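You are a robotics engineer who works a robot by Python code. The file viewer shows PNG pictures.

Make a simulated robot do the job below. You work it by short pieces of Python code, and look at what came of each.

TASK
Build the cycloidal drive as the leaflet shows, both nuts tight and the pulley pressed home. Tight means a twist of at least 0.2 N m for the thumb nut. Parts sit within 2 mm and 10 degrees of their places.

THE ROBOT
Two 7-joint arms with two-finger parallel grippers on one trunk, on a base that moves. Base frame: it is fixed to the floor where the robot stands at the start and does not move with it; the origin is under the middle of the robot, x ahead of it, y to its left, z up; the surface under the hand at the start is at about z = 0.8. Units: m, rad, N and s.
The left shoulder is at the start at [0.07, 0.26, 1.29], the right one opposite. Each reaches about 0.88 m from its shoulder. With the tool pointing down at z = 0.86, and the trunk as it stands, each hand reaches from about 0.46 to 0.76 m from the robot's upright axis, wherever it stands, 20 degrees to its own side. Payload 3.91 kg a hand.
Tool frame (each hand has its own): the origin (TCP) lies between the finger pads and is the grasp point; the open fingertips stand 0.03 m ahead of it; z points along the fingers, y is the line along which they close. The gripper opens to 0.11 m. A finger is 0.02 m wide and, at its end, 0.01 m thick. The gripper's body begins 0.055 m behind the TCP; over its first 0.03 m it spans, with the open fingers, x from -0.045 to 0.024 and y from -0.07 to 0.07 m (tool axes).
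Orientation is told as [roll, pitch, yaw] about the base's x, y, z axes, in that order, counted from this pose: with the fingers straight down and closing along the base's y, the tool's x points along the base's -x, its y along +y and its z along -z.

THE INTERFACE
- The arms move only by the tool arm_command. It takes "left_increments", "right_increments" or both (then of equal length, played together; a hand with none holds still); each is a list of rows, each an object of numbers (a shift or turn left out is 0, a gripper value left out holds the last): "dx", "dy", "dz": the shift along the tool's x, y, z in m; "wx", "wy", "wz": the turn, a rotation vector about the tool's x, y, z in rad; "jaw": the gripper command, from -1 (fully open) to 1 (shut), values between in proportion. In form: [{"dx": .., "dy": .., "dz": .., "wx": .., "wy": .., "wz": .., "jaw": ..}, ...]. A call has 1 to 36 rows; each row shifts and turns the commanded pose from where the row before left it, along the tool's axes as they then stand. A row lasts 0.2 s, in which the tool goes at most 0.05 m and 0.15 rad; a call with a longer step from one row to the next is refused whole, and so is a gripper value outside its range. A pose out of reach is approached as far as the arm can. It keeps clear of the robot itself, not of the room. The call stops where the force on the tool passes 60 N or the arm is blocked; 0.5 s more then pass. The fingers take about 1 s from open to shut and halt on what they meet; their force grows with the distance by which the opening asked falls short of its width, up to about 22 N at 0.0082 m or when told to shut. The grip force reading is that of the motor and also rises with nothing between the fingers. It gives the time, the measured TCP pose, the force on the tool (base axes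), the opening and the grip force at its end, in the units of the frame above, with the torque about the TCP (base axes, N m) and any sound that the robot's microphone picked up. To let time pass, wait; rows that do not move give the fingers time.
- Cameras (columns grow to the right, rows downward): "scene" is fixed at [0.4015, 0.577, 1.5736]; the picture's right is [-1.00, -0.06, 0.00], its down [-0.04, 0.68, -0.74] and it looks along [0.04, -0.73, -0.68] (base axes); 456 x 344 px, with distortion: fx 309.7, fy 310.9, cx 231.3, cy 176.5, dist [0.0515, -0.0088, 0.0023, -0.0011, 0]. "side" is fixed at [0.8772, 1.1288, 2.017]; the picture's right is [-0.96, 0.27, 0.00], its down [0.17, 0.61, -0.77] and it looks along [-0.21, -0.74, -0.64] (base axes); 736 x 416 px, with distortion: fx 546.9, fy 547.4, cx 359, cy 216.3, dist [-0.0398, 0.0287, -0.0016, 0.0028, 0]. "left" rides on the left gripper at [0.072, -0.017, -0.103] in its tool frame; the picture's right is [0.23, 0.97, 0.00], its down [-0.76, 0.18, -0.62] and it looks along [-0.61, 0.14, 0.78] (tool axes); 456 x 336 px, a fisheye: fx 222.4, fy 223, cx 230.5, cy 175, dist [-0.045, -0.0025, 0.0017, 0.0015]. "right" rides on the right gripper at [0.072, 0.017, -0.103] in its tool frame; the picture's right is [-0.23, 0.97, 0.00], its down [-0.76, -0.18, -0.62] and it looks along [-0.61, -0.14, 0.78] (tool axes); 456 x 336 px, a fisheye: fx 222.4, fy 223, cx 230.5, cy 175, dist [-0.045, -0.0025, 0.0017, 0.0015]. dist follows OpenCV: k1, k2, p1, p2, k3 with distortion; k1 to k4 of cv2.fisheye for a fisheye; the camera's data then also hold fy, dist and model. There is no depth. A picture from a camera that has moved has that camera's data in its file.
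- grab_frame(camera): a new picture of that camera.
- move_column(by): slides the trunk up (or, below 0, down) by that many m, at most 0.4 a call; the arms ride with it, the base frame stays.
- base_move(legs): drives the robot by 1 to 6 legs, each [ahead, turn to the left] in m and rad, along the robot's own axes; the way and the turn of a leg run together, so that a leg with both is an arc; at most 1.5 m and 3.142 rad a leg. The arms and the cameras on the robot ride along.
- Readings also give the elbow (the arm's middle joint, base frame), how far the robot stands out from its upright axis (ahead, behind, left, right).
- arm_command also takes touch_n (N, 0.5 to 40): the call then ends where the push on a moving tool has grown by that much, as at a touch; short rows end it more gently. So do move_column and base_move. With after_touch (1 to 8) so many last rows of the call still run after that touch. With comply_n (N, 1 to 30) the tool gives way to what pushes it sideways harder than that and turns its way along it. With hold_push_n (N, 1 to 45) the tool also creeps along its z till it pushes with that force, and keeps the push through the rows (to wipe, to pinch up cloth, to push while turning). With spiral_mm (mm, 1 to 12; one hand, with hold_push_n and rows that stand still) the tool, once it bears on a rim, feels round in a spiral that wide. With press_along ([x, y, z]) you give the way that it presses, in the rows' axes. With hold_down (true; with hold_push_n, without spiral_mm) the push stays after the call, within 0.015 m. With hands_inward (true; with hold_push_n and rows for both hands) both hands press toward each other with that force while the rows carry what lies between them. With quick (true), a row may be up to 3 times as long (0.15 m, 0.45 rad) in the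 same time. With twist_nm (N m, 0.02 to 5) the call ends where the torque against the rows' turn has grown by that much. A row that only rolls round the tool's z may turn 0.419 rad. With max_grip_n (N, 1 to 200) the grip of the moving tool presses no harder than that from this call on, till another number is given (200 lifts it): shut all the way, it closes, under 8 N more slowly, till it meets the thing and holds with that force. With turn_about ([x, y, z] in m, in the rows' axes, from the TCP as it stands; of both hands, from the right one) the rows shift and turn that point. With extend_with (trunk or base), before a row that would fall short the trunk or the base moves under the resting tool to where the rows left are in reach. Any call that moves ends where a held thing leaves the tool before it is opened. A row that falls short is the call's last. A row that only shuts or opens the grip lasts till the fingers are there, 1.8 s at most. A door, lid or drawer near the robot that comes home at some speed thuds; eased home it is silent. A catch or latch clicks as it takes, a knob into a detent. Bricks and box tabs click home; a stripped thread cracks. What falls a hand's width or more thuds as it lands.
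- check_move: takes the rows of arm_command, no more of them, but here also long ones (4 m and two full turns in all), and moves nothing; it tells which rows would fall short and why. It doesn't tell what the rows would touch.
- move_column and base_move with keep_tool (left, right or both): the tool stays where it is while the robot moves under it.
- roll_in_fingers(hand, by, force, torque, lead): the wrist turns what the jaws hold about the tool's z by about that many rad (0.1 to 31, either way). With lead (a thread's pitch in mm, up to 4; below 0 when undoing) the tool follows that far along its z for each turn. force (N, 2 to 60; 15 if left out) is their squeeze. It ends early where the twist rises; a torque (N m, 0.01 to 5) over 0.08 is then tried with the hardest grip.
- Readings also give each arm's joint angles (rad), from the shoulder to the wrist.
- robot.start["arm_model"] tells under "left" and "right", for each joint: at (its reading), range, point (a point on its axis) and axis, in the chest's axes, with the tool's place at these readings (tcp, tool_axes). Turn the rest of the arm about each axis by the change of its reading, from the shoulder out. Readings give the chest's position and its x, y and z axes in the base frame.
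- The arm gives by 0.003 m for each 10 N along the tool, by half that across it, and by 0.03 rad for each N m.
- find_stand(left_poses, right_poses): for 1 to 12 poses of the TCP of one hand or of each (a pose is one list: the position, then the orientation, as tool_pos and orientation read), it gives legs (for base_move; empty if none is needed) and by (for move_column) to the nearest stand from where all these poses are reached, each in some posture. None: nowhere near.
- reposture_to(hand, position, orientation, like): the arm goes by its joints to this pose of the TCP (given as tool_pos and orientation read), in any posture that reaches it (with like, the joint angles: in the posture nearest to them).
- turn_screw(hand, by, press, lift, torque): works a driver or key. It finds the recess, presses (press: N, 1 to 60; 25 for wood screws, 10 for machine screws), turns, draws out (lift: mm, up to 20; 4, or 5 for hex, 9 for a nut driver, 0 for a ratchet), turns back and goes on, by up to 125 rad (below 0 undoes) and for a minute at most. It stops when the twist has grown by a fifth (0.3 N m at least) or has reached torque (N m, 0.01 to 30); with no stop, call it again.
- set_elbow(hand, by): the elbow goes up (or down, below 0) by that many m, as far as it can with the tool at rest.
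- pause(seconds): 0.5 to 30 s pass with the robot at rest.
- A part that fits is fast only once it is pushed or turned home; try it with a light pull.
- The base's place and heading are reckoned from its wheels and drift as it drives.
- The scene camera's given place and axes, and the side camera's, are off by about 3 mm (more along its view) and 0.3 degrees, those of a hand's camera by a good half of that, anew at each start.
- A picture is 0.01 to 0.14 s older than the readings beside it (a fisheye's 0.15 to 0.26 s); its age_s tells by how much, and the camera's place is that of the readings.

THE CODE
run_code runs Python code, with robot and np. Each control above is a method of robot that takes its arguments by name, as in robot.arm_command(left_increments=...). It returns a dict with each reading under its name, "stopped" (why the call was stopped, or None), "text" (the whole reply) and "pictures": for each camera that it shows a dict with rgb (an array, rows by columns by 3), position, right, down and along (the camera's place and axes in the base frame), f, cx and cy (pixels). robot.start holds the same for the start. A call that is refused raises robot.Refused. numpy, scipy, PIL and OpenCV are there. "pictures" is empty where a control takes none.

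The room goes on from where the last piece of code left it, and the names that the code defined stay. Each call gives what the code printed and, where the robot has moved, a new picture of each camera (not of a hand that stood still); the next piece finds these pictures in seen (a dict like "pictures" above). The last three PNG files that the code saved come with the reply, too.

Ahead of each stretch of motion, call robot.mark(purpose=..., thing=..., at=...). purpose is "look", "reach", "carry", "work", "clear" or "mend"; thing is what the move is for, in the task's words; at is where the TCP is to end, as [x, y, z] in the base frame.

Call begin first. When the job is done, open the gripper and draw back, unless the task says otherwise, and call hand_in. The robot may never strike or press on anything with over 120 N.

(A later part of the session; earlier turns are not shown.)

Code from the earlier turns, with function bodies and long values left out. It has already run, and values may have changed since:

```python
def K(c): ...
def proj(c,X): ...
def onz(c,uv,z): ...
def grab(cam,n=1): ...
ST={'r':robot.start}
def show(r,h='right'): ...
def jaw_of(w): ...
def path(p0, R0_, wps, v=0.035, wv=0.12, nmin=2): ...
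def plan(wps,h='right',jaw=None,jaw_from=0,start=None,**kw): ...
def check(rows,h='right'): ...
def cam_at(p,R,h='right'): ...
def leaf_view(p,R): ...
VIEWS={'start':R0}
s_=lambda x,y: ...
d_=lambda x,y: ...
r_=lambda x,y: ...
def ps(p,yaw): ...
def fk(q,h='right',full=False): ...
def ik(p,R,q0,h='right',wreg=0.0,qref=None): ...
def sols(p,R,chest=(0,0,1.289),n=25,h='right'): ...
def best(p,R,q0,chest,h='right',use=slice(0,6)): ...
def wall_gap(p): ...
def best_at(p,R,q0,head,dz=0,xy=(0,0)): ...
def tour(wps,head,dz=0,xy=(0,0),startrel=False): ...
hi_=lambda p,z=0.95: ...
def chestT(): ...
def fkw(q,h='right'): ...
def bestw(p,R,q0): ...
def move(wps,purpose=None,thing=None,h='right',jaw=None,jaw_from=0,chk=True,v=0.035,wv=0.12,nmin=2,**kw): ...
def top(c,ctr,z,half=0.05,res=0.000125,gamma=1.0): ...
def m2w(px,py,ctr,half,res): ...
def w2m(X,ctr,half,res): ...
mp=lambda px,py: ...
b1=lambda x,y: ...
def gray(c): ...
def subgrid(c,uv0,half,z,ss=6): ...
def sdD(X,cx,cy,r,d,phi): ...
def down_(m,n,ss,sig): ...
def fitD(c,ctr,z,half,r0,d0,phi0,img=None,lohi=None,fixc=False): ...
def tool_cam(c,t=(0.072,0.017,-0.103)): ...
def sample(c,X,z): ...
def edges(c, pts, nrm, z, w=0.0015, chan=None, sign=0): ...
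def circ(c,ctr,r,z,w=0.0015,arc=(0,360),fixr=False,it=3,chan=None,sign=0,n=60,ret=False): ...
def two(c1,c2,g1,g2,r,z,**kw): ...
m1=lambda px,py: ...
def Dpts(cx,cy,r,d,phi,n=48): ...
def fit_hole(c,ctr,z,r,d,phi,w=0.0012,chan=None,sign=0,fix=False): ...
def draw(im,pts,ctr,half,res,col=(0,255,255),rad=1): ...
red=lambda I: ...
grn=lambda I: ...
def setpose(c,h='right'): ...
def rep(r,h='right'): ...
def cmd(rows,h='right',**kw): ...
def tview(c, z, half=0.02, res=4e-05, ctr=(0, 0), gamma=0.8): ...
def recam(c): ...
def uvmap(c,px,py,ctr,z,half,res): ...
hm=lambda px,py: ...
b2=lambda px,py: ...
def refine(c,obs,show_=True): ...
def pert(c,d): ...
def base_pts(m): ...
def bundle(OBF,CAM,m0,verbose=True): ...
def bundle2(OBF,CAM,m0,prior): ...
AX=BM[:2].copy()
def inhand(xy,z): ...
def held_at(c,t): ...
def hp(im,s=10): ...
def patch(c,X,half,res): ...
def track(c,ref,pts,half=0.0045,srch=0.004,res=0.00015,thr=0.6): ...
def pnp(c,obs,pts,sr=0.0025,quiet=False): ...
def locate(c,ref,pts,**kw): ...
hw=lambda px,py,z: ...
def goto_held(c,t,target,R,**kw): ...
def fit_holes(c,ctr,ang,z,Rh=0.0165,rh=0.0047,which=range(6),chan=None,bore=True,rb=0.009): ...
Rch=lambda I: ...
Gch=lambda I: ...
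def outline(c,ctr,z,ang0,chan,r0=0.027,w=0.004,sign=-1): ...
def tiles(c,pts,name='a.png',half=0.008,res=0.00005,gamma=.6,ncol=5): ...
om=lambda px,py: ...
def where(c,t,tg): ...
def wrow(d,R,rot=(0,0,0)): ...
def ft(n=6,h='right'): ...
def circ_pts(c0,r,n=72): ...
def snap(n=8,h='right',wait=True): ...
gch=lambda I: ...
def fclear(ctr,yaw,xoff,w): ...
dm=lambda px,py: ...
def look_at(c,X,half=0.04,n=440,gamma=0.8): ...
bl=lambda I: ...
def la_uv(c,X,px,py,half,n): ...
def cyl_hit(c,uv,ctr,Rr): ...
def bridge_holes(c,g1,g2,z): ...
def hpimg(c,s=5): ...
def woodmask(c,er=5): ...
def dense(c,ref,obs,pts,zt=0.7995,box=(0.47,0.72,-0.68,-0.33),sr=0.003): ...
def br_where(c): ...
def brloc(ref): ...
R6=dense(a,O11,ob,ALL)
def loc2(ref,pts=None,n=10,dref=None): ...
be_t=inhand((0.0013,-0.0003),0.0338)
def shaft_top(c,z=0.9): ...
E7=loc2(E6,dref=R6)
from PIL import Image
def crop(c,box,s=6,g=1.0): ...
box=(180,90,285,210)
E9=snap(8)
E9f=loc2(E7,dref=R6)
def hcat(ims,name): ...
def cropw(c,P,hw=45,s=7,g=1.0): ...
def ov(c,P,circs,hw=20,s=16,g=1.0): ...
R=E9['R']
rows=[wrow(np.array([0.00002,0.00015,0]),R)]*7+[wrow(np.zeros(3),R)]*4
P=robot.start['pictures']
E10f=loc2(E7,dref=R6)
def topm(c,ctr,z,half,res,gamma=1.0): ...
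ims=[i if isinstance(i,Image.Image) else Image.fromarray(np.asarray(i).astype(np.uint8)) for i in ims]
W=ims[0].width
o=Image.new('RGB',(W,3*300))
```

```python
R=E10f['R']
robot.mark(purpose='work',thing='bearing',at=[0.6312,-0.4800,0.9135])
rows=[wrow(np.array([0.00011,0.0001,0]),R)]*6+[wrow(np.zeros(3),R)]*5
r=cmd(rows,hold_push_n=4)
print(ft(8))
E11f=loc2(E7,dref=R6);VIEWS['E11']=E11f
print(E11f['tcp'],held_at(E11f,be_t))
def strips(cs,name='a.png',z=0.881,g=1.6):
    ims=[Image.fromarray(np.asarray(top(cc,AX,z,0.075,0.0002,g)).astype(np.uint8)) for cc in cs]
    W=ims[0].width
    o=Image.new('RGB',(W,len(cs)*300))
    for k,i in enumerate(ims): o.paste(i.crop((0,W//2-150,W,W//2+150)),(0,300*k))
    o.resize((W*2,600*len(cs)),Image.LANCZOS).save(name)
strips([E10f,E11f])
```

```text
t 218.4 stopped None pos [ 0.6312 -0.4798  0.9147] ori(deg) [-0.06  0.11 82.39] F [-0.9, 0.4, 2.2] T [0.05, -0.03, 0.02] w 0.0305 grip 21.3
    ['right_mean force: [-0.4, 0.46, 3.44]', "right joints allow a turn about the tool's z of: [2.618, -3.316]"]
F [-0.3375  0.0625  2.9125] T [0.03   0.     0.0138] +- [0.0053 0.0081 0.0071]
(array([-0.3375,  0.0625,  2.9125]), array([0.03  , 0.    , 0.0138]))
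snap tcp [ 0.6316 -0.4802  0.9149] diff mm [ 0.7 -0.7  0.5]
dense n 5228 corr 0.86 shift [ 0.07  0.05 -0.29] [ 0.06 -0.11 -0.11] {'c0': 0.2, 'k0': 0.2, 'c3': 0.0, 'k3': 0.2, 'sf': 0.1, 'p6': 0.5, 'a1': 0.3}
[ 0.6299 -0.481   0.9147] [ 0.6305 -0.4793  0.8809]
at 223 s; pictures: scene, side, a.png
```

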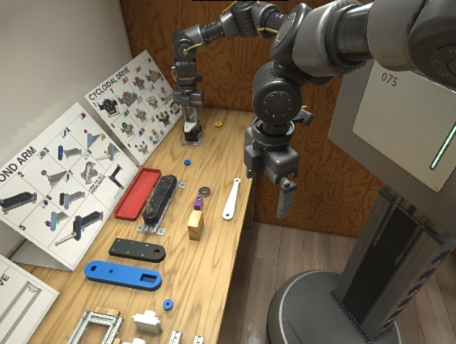

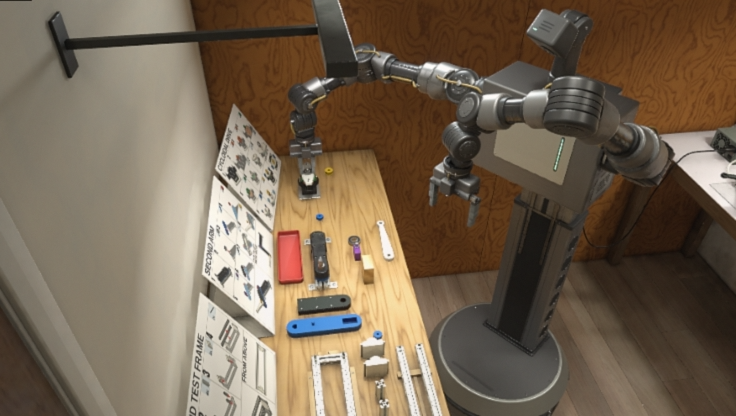

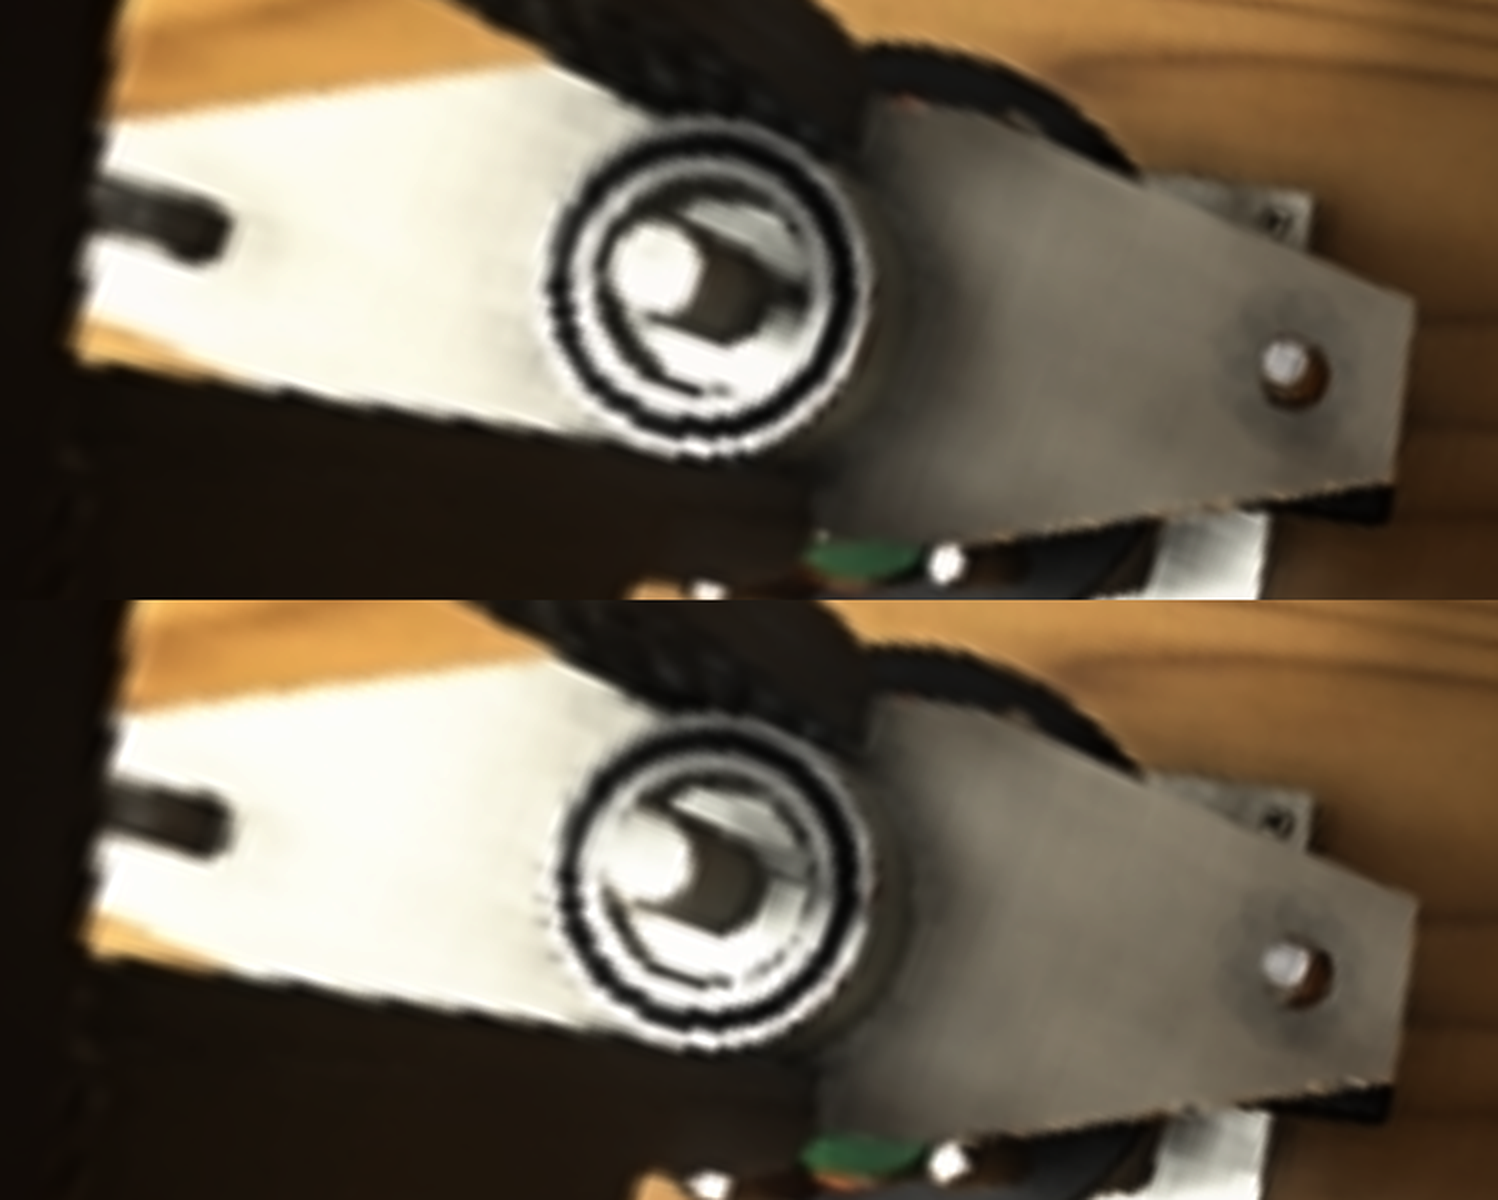

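```python
R=E11f['R']
robot.mark(purpose='work',thing='bearing',at=[0.6312,-0.4802,0.9135])
rows=[wrow(np.array([0,-0.0001,0]),R)]*2+[wrow(np.zeros(3),R)]*6
r=cmd(rows,hold_push_n=10)
print(ft(8))
E12f=loc2(E7,dref=R6);VIEWS['E12']=E12f
print(E12f['tcp'],held_at(E12f,be_t))
strips([E11f,E12f])
hcat([crop(E10f,box),crop(E11f,box),crop(E12f,box)],'cmp.png')
```

```text
t 225.1 stopped None pos [ 0.6312 -0.4799  0.9147] ori(deg) [-0.06  0.   82.39] F [-1.2, -0.1, 10.3] T [0.07, 0.07, -0.01] w 0.0305 grip 22.0
    ['right_mean force: [0.01, -0.6, 9.72]', "right joints allow a turn about the tool's z of: [2.618, -3.316]"]
F [ 0.1875 -0.5625  8.8625] T [0.055  0.0525 0.0275] +- [0.0053 0.0079 0.0104]
(array([ 0.1875, -0.5625,  8.8625]), array([0.055 , 0.0525, 0.0275]))
snap tcp [ 0.6315 -0.4802  0.915 ] diff mm [ 0.7 -0.6  0.6]
dense n 5180 corr 0.86 shift [ 0.05  0.02 -0.03] [ 0.04 -0.1  -0.09] {'c0': 0.1, 'k0': 0.1, 'c3': 0.2, 'k3': 0.1, 'sf': 0.1, 'p6': 0.5, 'a1': 0.3}
[ 0.6298 -0.481   0.9147] [ 0.6305 -0.4793  0.8809]
at 230 s; pictures: scene, side, a.png, cmp.png
```

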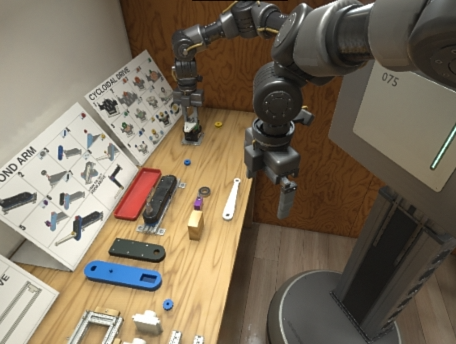

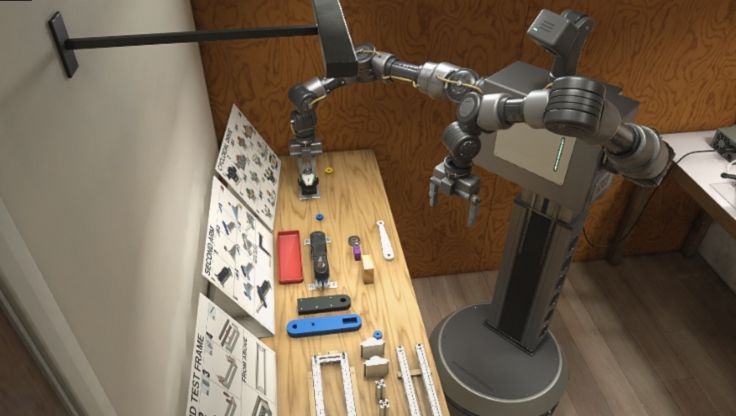

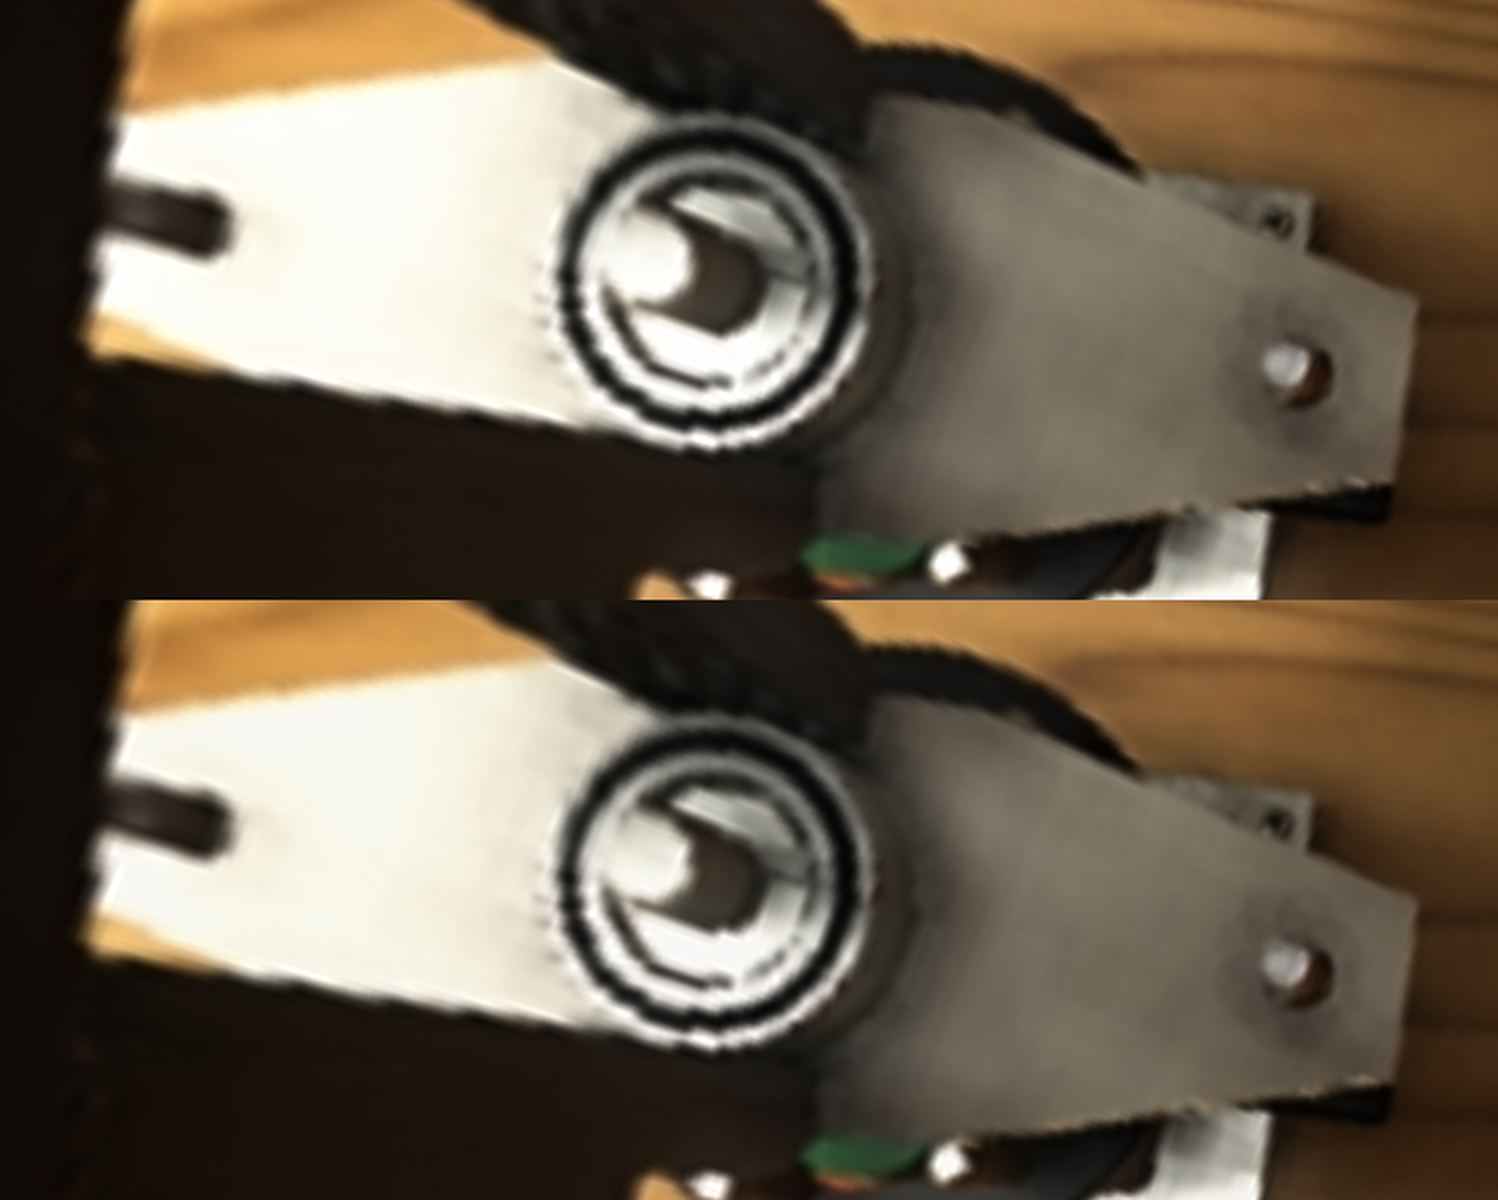

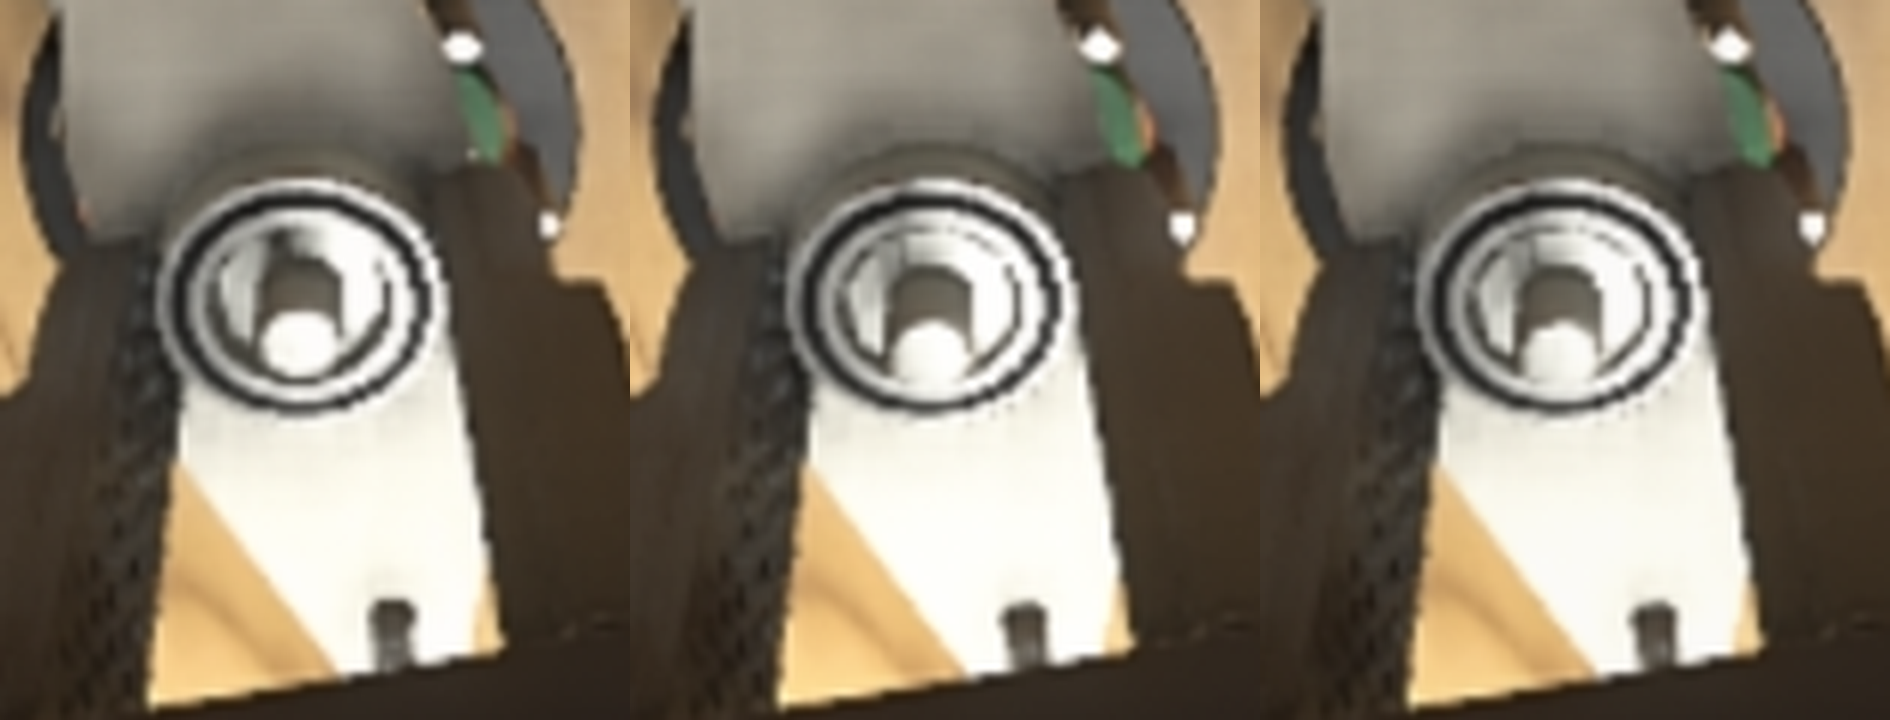

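```python
robot.mark(purpose='clear',thing='bearing',at=[0.6312,-0.4802,0.9147])
j=jaw_of(0.039)
r=cmd([{'jaw':j}]*4)
print(ft(8))
E13f=loc2(E7,dref=R6);VIEWS['E13']=E13f
print(E13f['tcp'],held_at(E13f,be_t))
strips([E12f,E13f])
hcat([crop(E12f,box),crop(E13f,box)],'cmp.png')
```

```text
t 232.0 stopped None pos [ 0.6312 -0.4803  0.9144] ori(deg) [ 0.11  0.06 82.51] F [-0.7, -0.4, -0.2] T [0.04, -0.03, -0.03] w 0.0429 grip 10.2
    ['right_mean force: [-0.44, 0.23, 0.2]', "right joints allow a turn about the tool's z of: [2.443, -3.316]"]
F [-0.675   0.4375  0.4875] T [ 0.0125  0.0213 -0.0163] +- [0.0101 0.0048 0.003 ]
(array([-0.675 ,  0.4375,  0.4875]), array([ 0.0125,  0.0213, -0.0163]))
snap tcp [ 0.6317 -0.4803  0.9147] diff mm [ 1.1 -0.   0.6]
dense n 5324 corr 0.88 shift [-0.28 -1.22  0.85] [ 0.63 -0.18 -0.12] {'c0': 0.2, 'k0': 0.2, 'c3': 0.2, 'k3': 0.2, 'sf': 0.3, 'a1': 0.4}
[ 0.63   -0.4812  0.9143] [ 0.6305 -0.4796  0.8805]
at 237 s; pictures: scene, right, side, a.png, cmp.png
```

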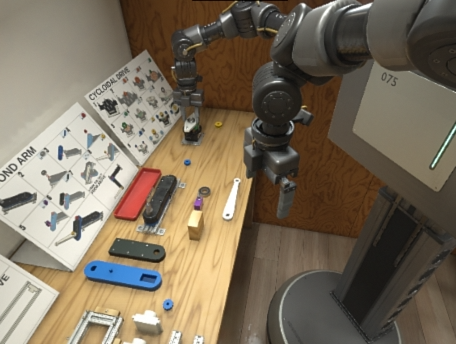

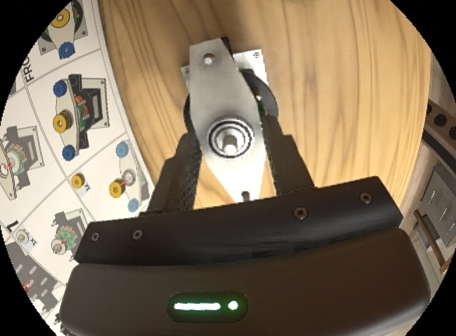

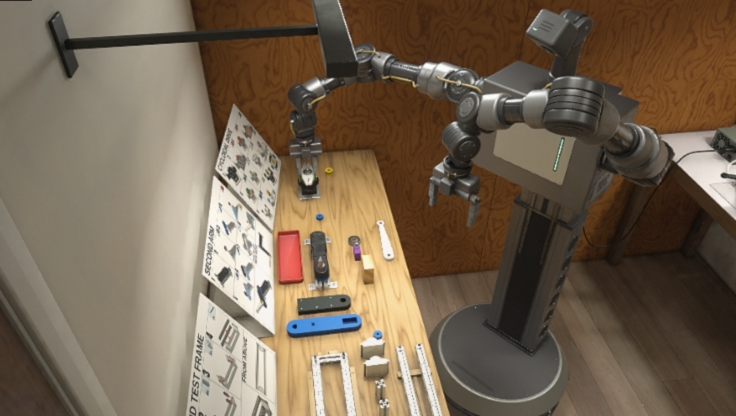

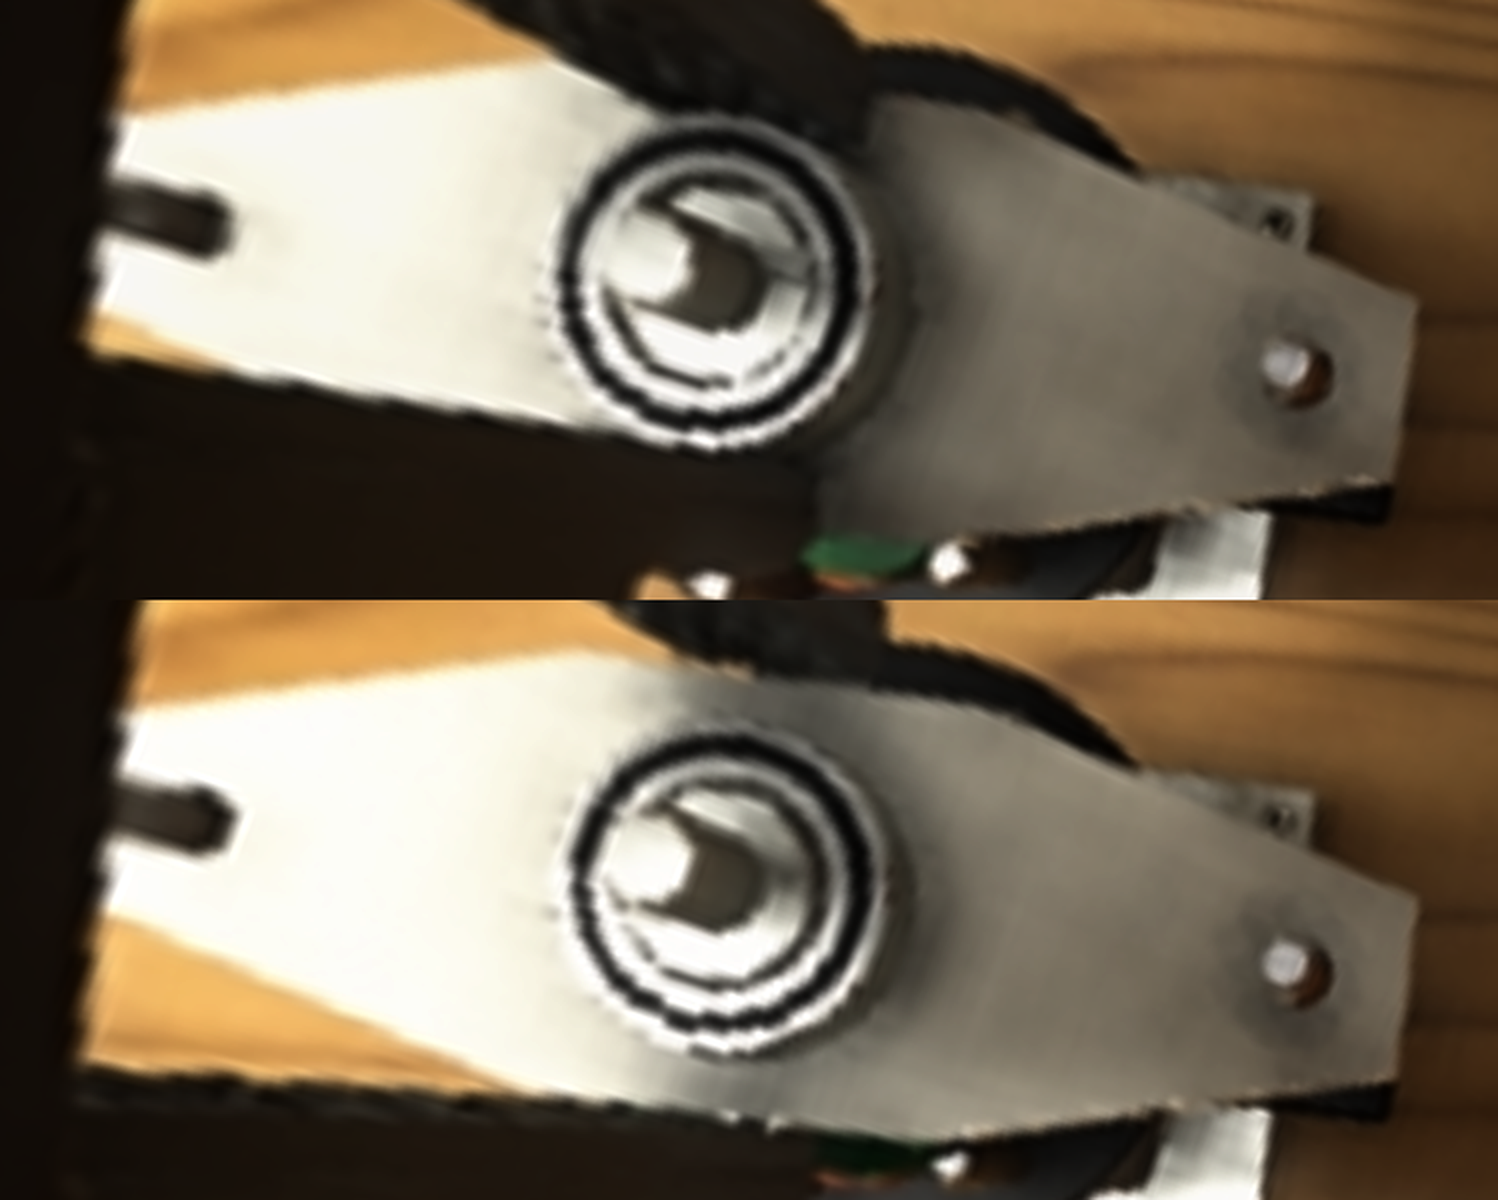

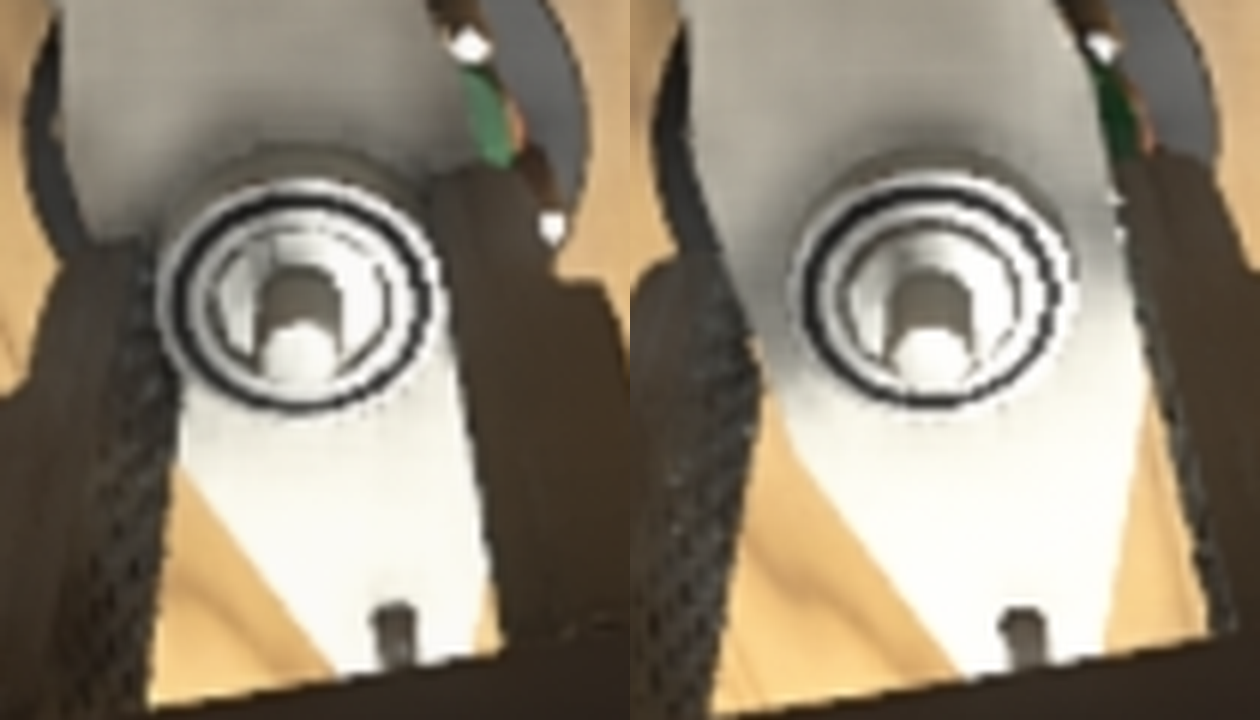

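```python
from scipy.optimize import least_squares
from scipy.ndimage import map_coordinates
def lum(c): 
    im=c['f32'] if 'f32' in c else c['rgb']
    return np.asarray(im,float).mean(2)
def ringfit(c,ctr,z,rs=(0.0133,),w=0.0016,n=72):
    # darkest-line centre of seal; returns rays
    L=lum(c);out=[]
    for a in np.linspace(0,2*np.pi,n,endpoint=False):
        rr=np.linspace(rs[0]-w,rs[0]+w,33)
        pts=np.c_[ctr[0]+rr*np.cos(a),ctr[1]+rr*np.sin(a),np.full(33,z)]
        q=np.array(proj(c,pts)); v=map_coordinates(L,[q[:,1],q[:,0]],order=3)
        wgt=np.clip((min(v[0],v[-1],v.max())+v.min())/2+10-v,0,None)
        if wgt.sum()<=0: continue
        r0=(rr*wgt).sum()/wgt.sum()
        out.append([ctr[0]+r0*np.cos(a),ctr[1]+r0*np.sin(a),z])
    return np.array(out)
def fit3(c,pts,r=None,tilt=False):
    C=np.array(c['position']);D=pts-C
    def res(x):
        cen=x[:3];rad=r if r else x[5]
        nrm=np.array([x[3],x[4],1.0]) if tilt else np.array([0,0,1.0]);nrm/=np.linalg.norm(nrm)
        t=((cen-C)@nrm)/(D@nrm);Q=C+D*t[:,None]
        o=(np.linalg.norm(Q-cen,axis=1)-rad)*1000
        return np.r_[o,(0 if r else (x[2]-pts[0,2])*1e4),x[3]*0.01,x[4]*0.01]
    x0=np.r_[pts.mean(0),0,0,0.0133]
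    s=least_squares(res,x0,x_scale=[1e-3]*3+[1e-2]*2+[1e-3]);return s.x,np.sqrt(np.mean(s.fun**2))
for nm,cc in (('E10',E10f),('E11',E11f),('E12',E12f)):
    b=held_at(cc,be_t);pts=ringfit(cc,b,b[2]+0.007);x,e=fit3(cc,pts);pts=ringfit(cc,x,b[2]+0.007);x,e=fit3(cc,pts);print(nm,x,e);xt,e=fit3(cc,pts,r=x[5],tilt=True);print('  tilt',xt,np.degrees(xt[3:5]),e)
r0=x[5]
pts=ringfit(E13f,(0.6305,-0.4797),0.886);x,e=fit3(E13f,pts,r=r0);pts=ringfit(E13f,x,x[2]);x,e=fit3(E13f,pts,r=r0);print('E13',x,e);xt,e=fit3(E13f,pts,r=r0,tilt=True);print('  tilt',xt,np.degrees(xt[3:5]),e)
hcat([ov(E12f,[AX[0],AX[1],0.883],[],hw=32,s=14,g=0.8),ov(E13f,[AX[0],AX[1],0.883],[(x,0.016,x[2],'yellow'),(x,0.0165,0.881,'cyan'),(x,0.0165,0.883,'red')],hw=32,s=14,g=0.8)],'b.png')
print(robot.pause(0.5)['right_width'])
```

```text
E10 [ 0.6296 -0.4799  0.8898  0.      0.      0.0133] 0.09680062166423511
  tilt [ 0.6295 -0.4801  0.8903  0.0036  0.0122  0.0133] [0.207  0.6997] 0.09031415364381332
E11 [ 0.6306 -0.4795  0.8879  0.      0.      0.0133] 0.10975689620896874
  tilt [ 0.6304 -0.4799  0.8887 -0.0075  0.0233  0.0133] [-0.4301  1.336 ] 0.08613177518249367
E12 [ 0.6305 -0.4795  0.8879 -0.      0.      0.0133] 0.10889354046850042
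  tilt [ 0.6304 -0.4798  0.8886 -0.0067  0.0226  0.0133] [-0.3864  1.2941] 0.08694071800121135
E13 [ 0.6304 -0.4804  0.8873  0.      0.      0.0133] 0.10250969988621852
  tilt [ 0.6304 -0.4803  0.8871 -0.0051 -0.0033  0.0133] [-0.2943 -0.1906] 0.10120547731383826
Traceback (most recent call last):
  File "code106", line 33, in <module>
    print(robot.pause(0.5)['right_width'])
          ~~~~~~~~~~~^^^^^
TypeError: Robot.__getattr__.<locals>.call() takes 0 positional arguments but 1 was given
at 237 s; pictures: b.png
```

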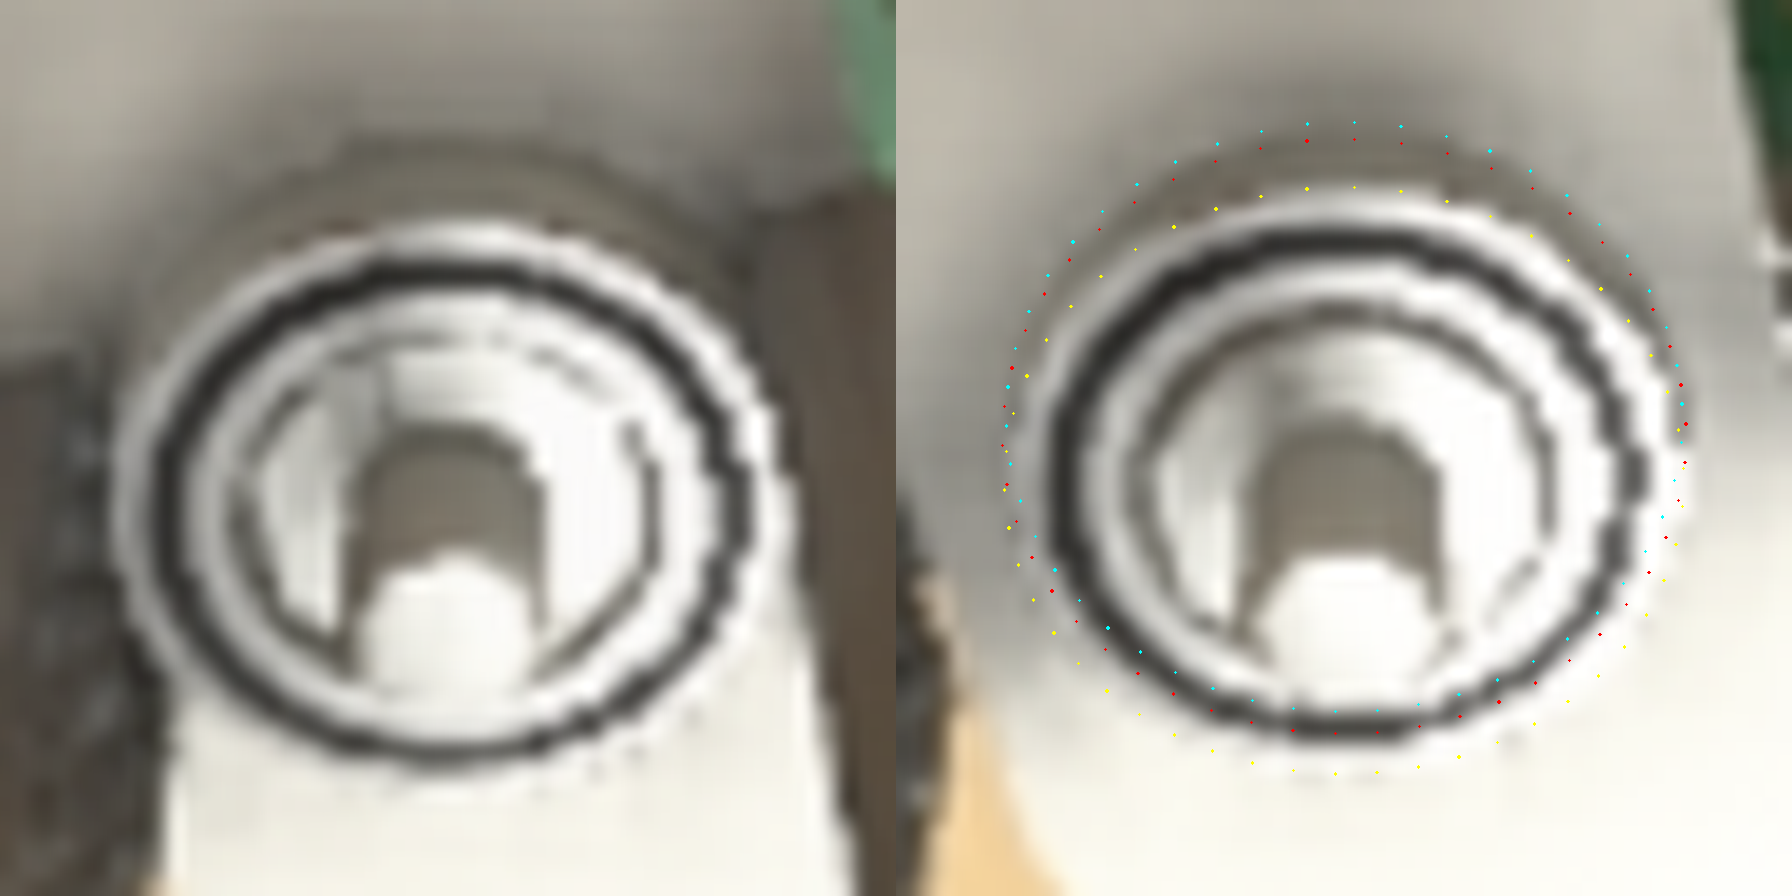

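```python
for k in ['R1','R2','R3','R4','R5']: print(k,VIEWS[k]['tcp'],VIEWS[k]['w'])
def ovt(c,zt,circs,hw=32,s=14,g=1.0):
    p0=c['tcp']+c['R']@np.array([0,0,zt]); return ov(c,p0,circs,hw,s,g)
cc=VIEWS['E2'];b=held_at(cc,be_t);print(b,cc['w'])
i1=ovt(cc,0.03,[(b,0.016,b[2],'red'),(b,0.016,b[2]+0.007,'blue')])
cc=VIEWS['E5'];b=held_at(cc,be_t)
i2=ovt(cc,0.03,[(b,0.016,b[2],'red'),(b,0.016,b[2]+0.007,'blue')])
hcat([i1,i2],'a.png')
hcat([ovt(VIEWS['R2'],0.028,[]),ovt(VIEWS['R5'],0.028,[])],'b.png')
```

```text
R1 [ 0.4479 -0.5823  0.8587] 0.0619
R2 [ 0.4461 -0.5834  0.8313] 0.0546
R3 [ 0.6311 -0.4815  0.928 ] 0.0433
R4 [ 0.6294 -0.4811  0.9278] 0.0433
R5 [ 0.63   -0.4816  0.908 ] 0.0433
[ 0.4255 -0.3054  0.7989] 0.0422
at 237 s; pictures: a.png, b.png
```

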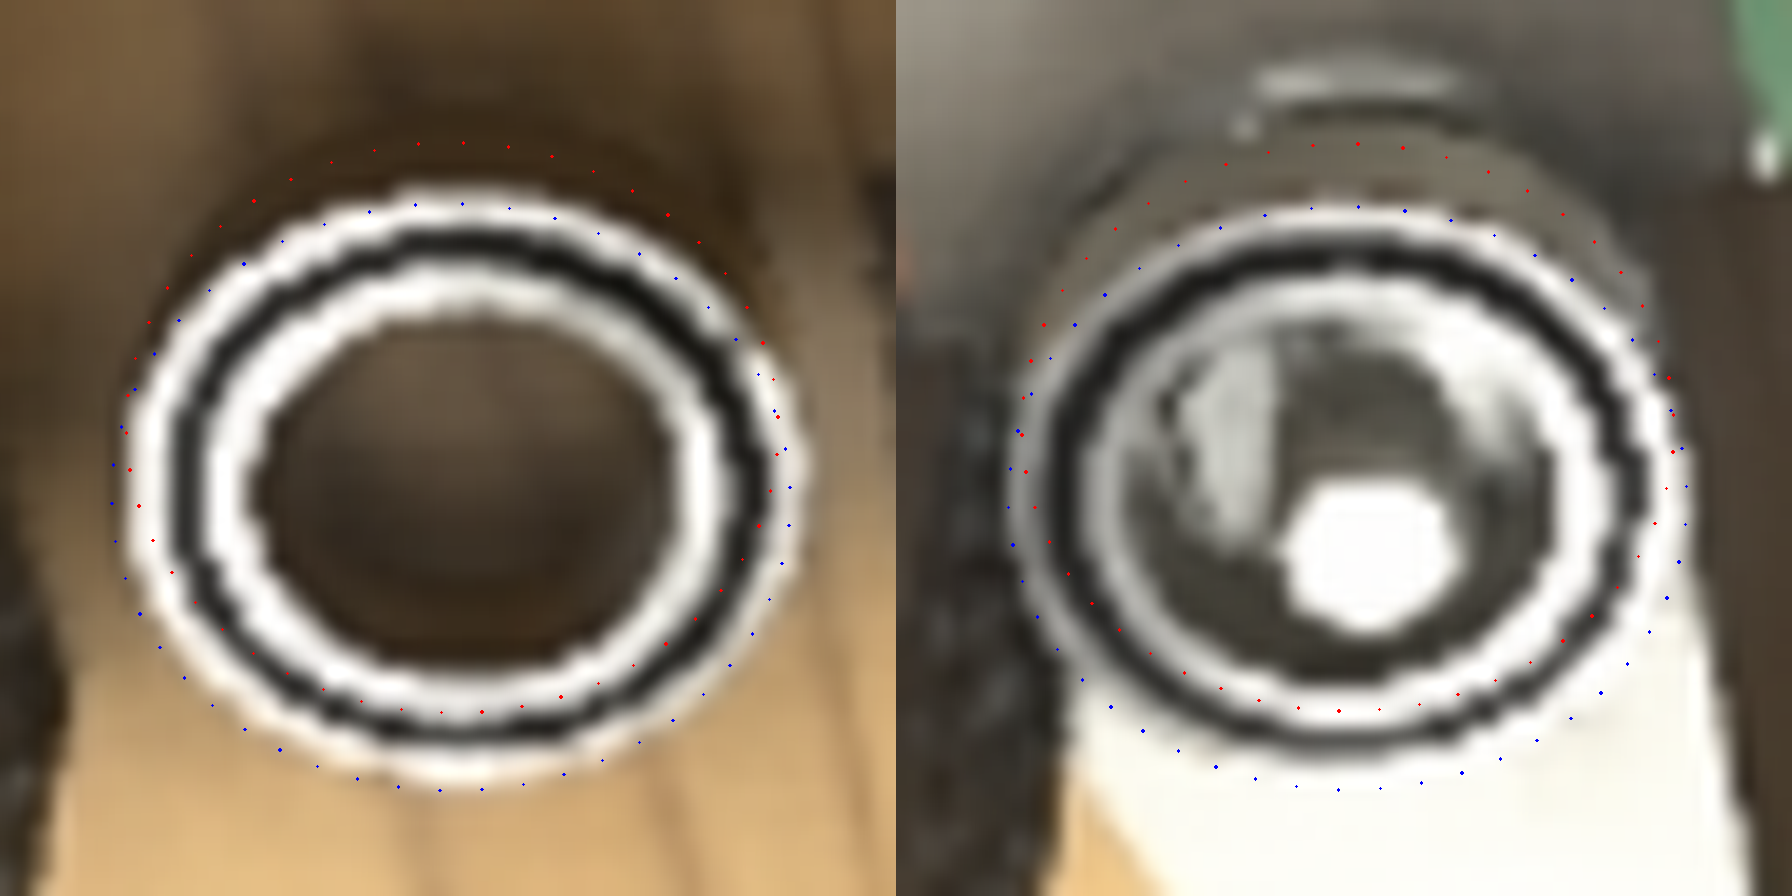

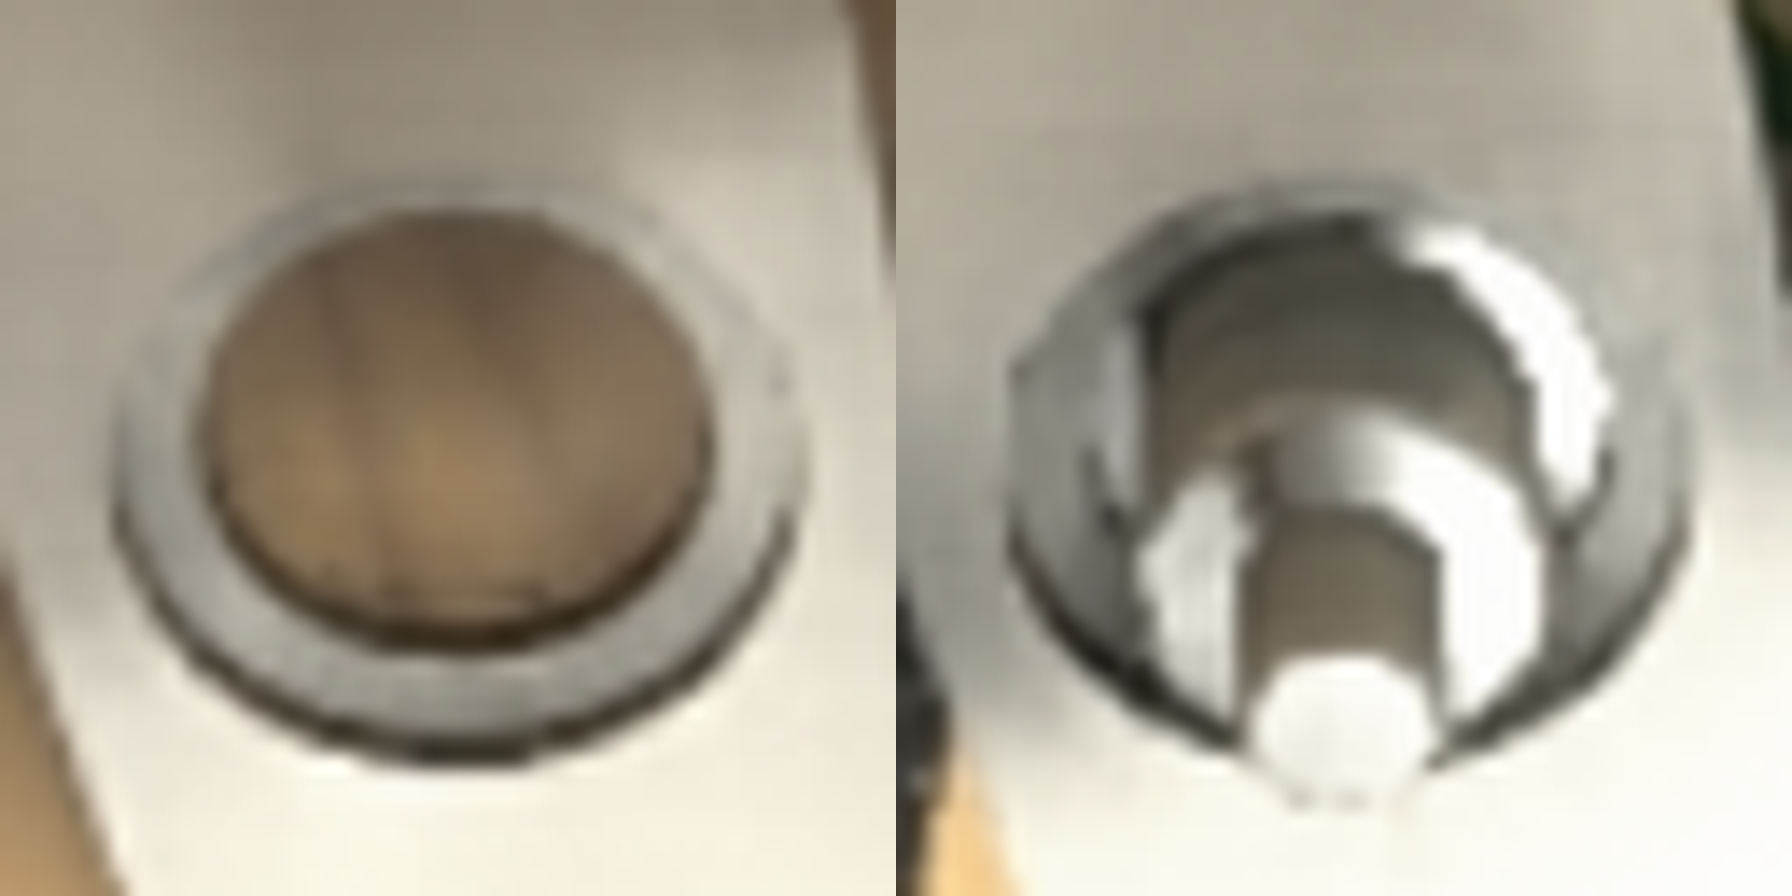

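```python
S1=grab('scene',8);S2=grab('side',8)
def blob(c,Pw,fn,hw=9):
    uv=np.array(proj(c,np.array([Pw]))).reshape(-1,2)[0];u,v=int(round(uv[0])),int(round(uv[1]))
    im=np.asarray(c['f32'] if 'f32' in c else c['rgb'],float)[v-hw:v+hw+1,u-hw:u+hw+1]
    m=fn(im);m=np.clip(m-0.5*(m.max()+np.median(m)),0,None);m=np.minimum(m,m.max()*0.3)
    yy,xx=np.mgrid[-hw:hw+1,-hw:hw+1]
    return np.array([u+(m*xx).sum()/m.sum(),v+(m*yy).sum()/m.sum()])
blue=lambda im: im[...,2]-im[...,0]
yel=lambda im: (im[...,0]+im[...,1])/2-1.8*im[...,2]
for nm,Pw,fn in (('nut1',[0.624,-0.315,0.808],blue),('nut2',[0.578,0.234,0.808],blue),('pulley',[0.530,-0.574,0.81],yel)):
    for c_ in (S1,S2):
        uv=blob(c_,Pw,fn);print(nm,uv,onz(c_,uv,Pw[2]))
hcat([ov(S1,[0.624,-0.315,0.808],[],hw=35,s=8),ov(S1,[0.578,0.234,0.808],[],hw=35,s=8),ov(S2,[0.578,0.234,0.808],[],hw=35,s=8)],'a.png')
print(ST['r']['right_width'], ST['r']['right_finger_force'])
hcat([ov(VIEWS['E1'],[0.624,-0.315,0.808],[],hw=30,s=8)]+[ov(VIEWS[k],[0.624,-0.315,0.808],[],hw=30,s=8) for k in ('H6','C4')],'b.png')
```

```text
nut1 [186.8563 161.7817] [[ 0.6248 -0.3272  0.808 ]]
nut1 [319.3255 216.1824] [[ 0.6172 -0.3217  0.808 ]]
nut2 [167.4248 303.9454] [[0.582  0.2238 0.808 ]]
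nut2 [377.2241 334.1367] [[0.573  0.2217 0.808 ]]
pulley [218.1246 124.9802] [[ 0.527  -0.5843  0.81  ]]
pulley [328.3877 171.1623] [[ 0.5256 -0.5769  0.81  ]]
0.0429 10.6
at 237 s; pictures: a.png, b.png
```

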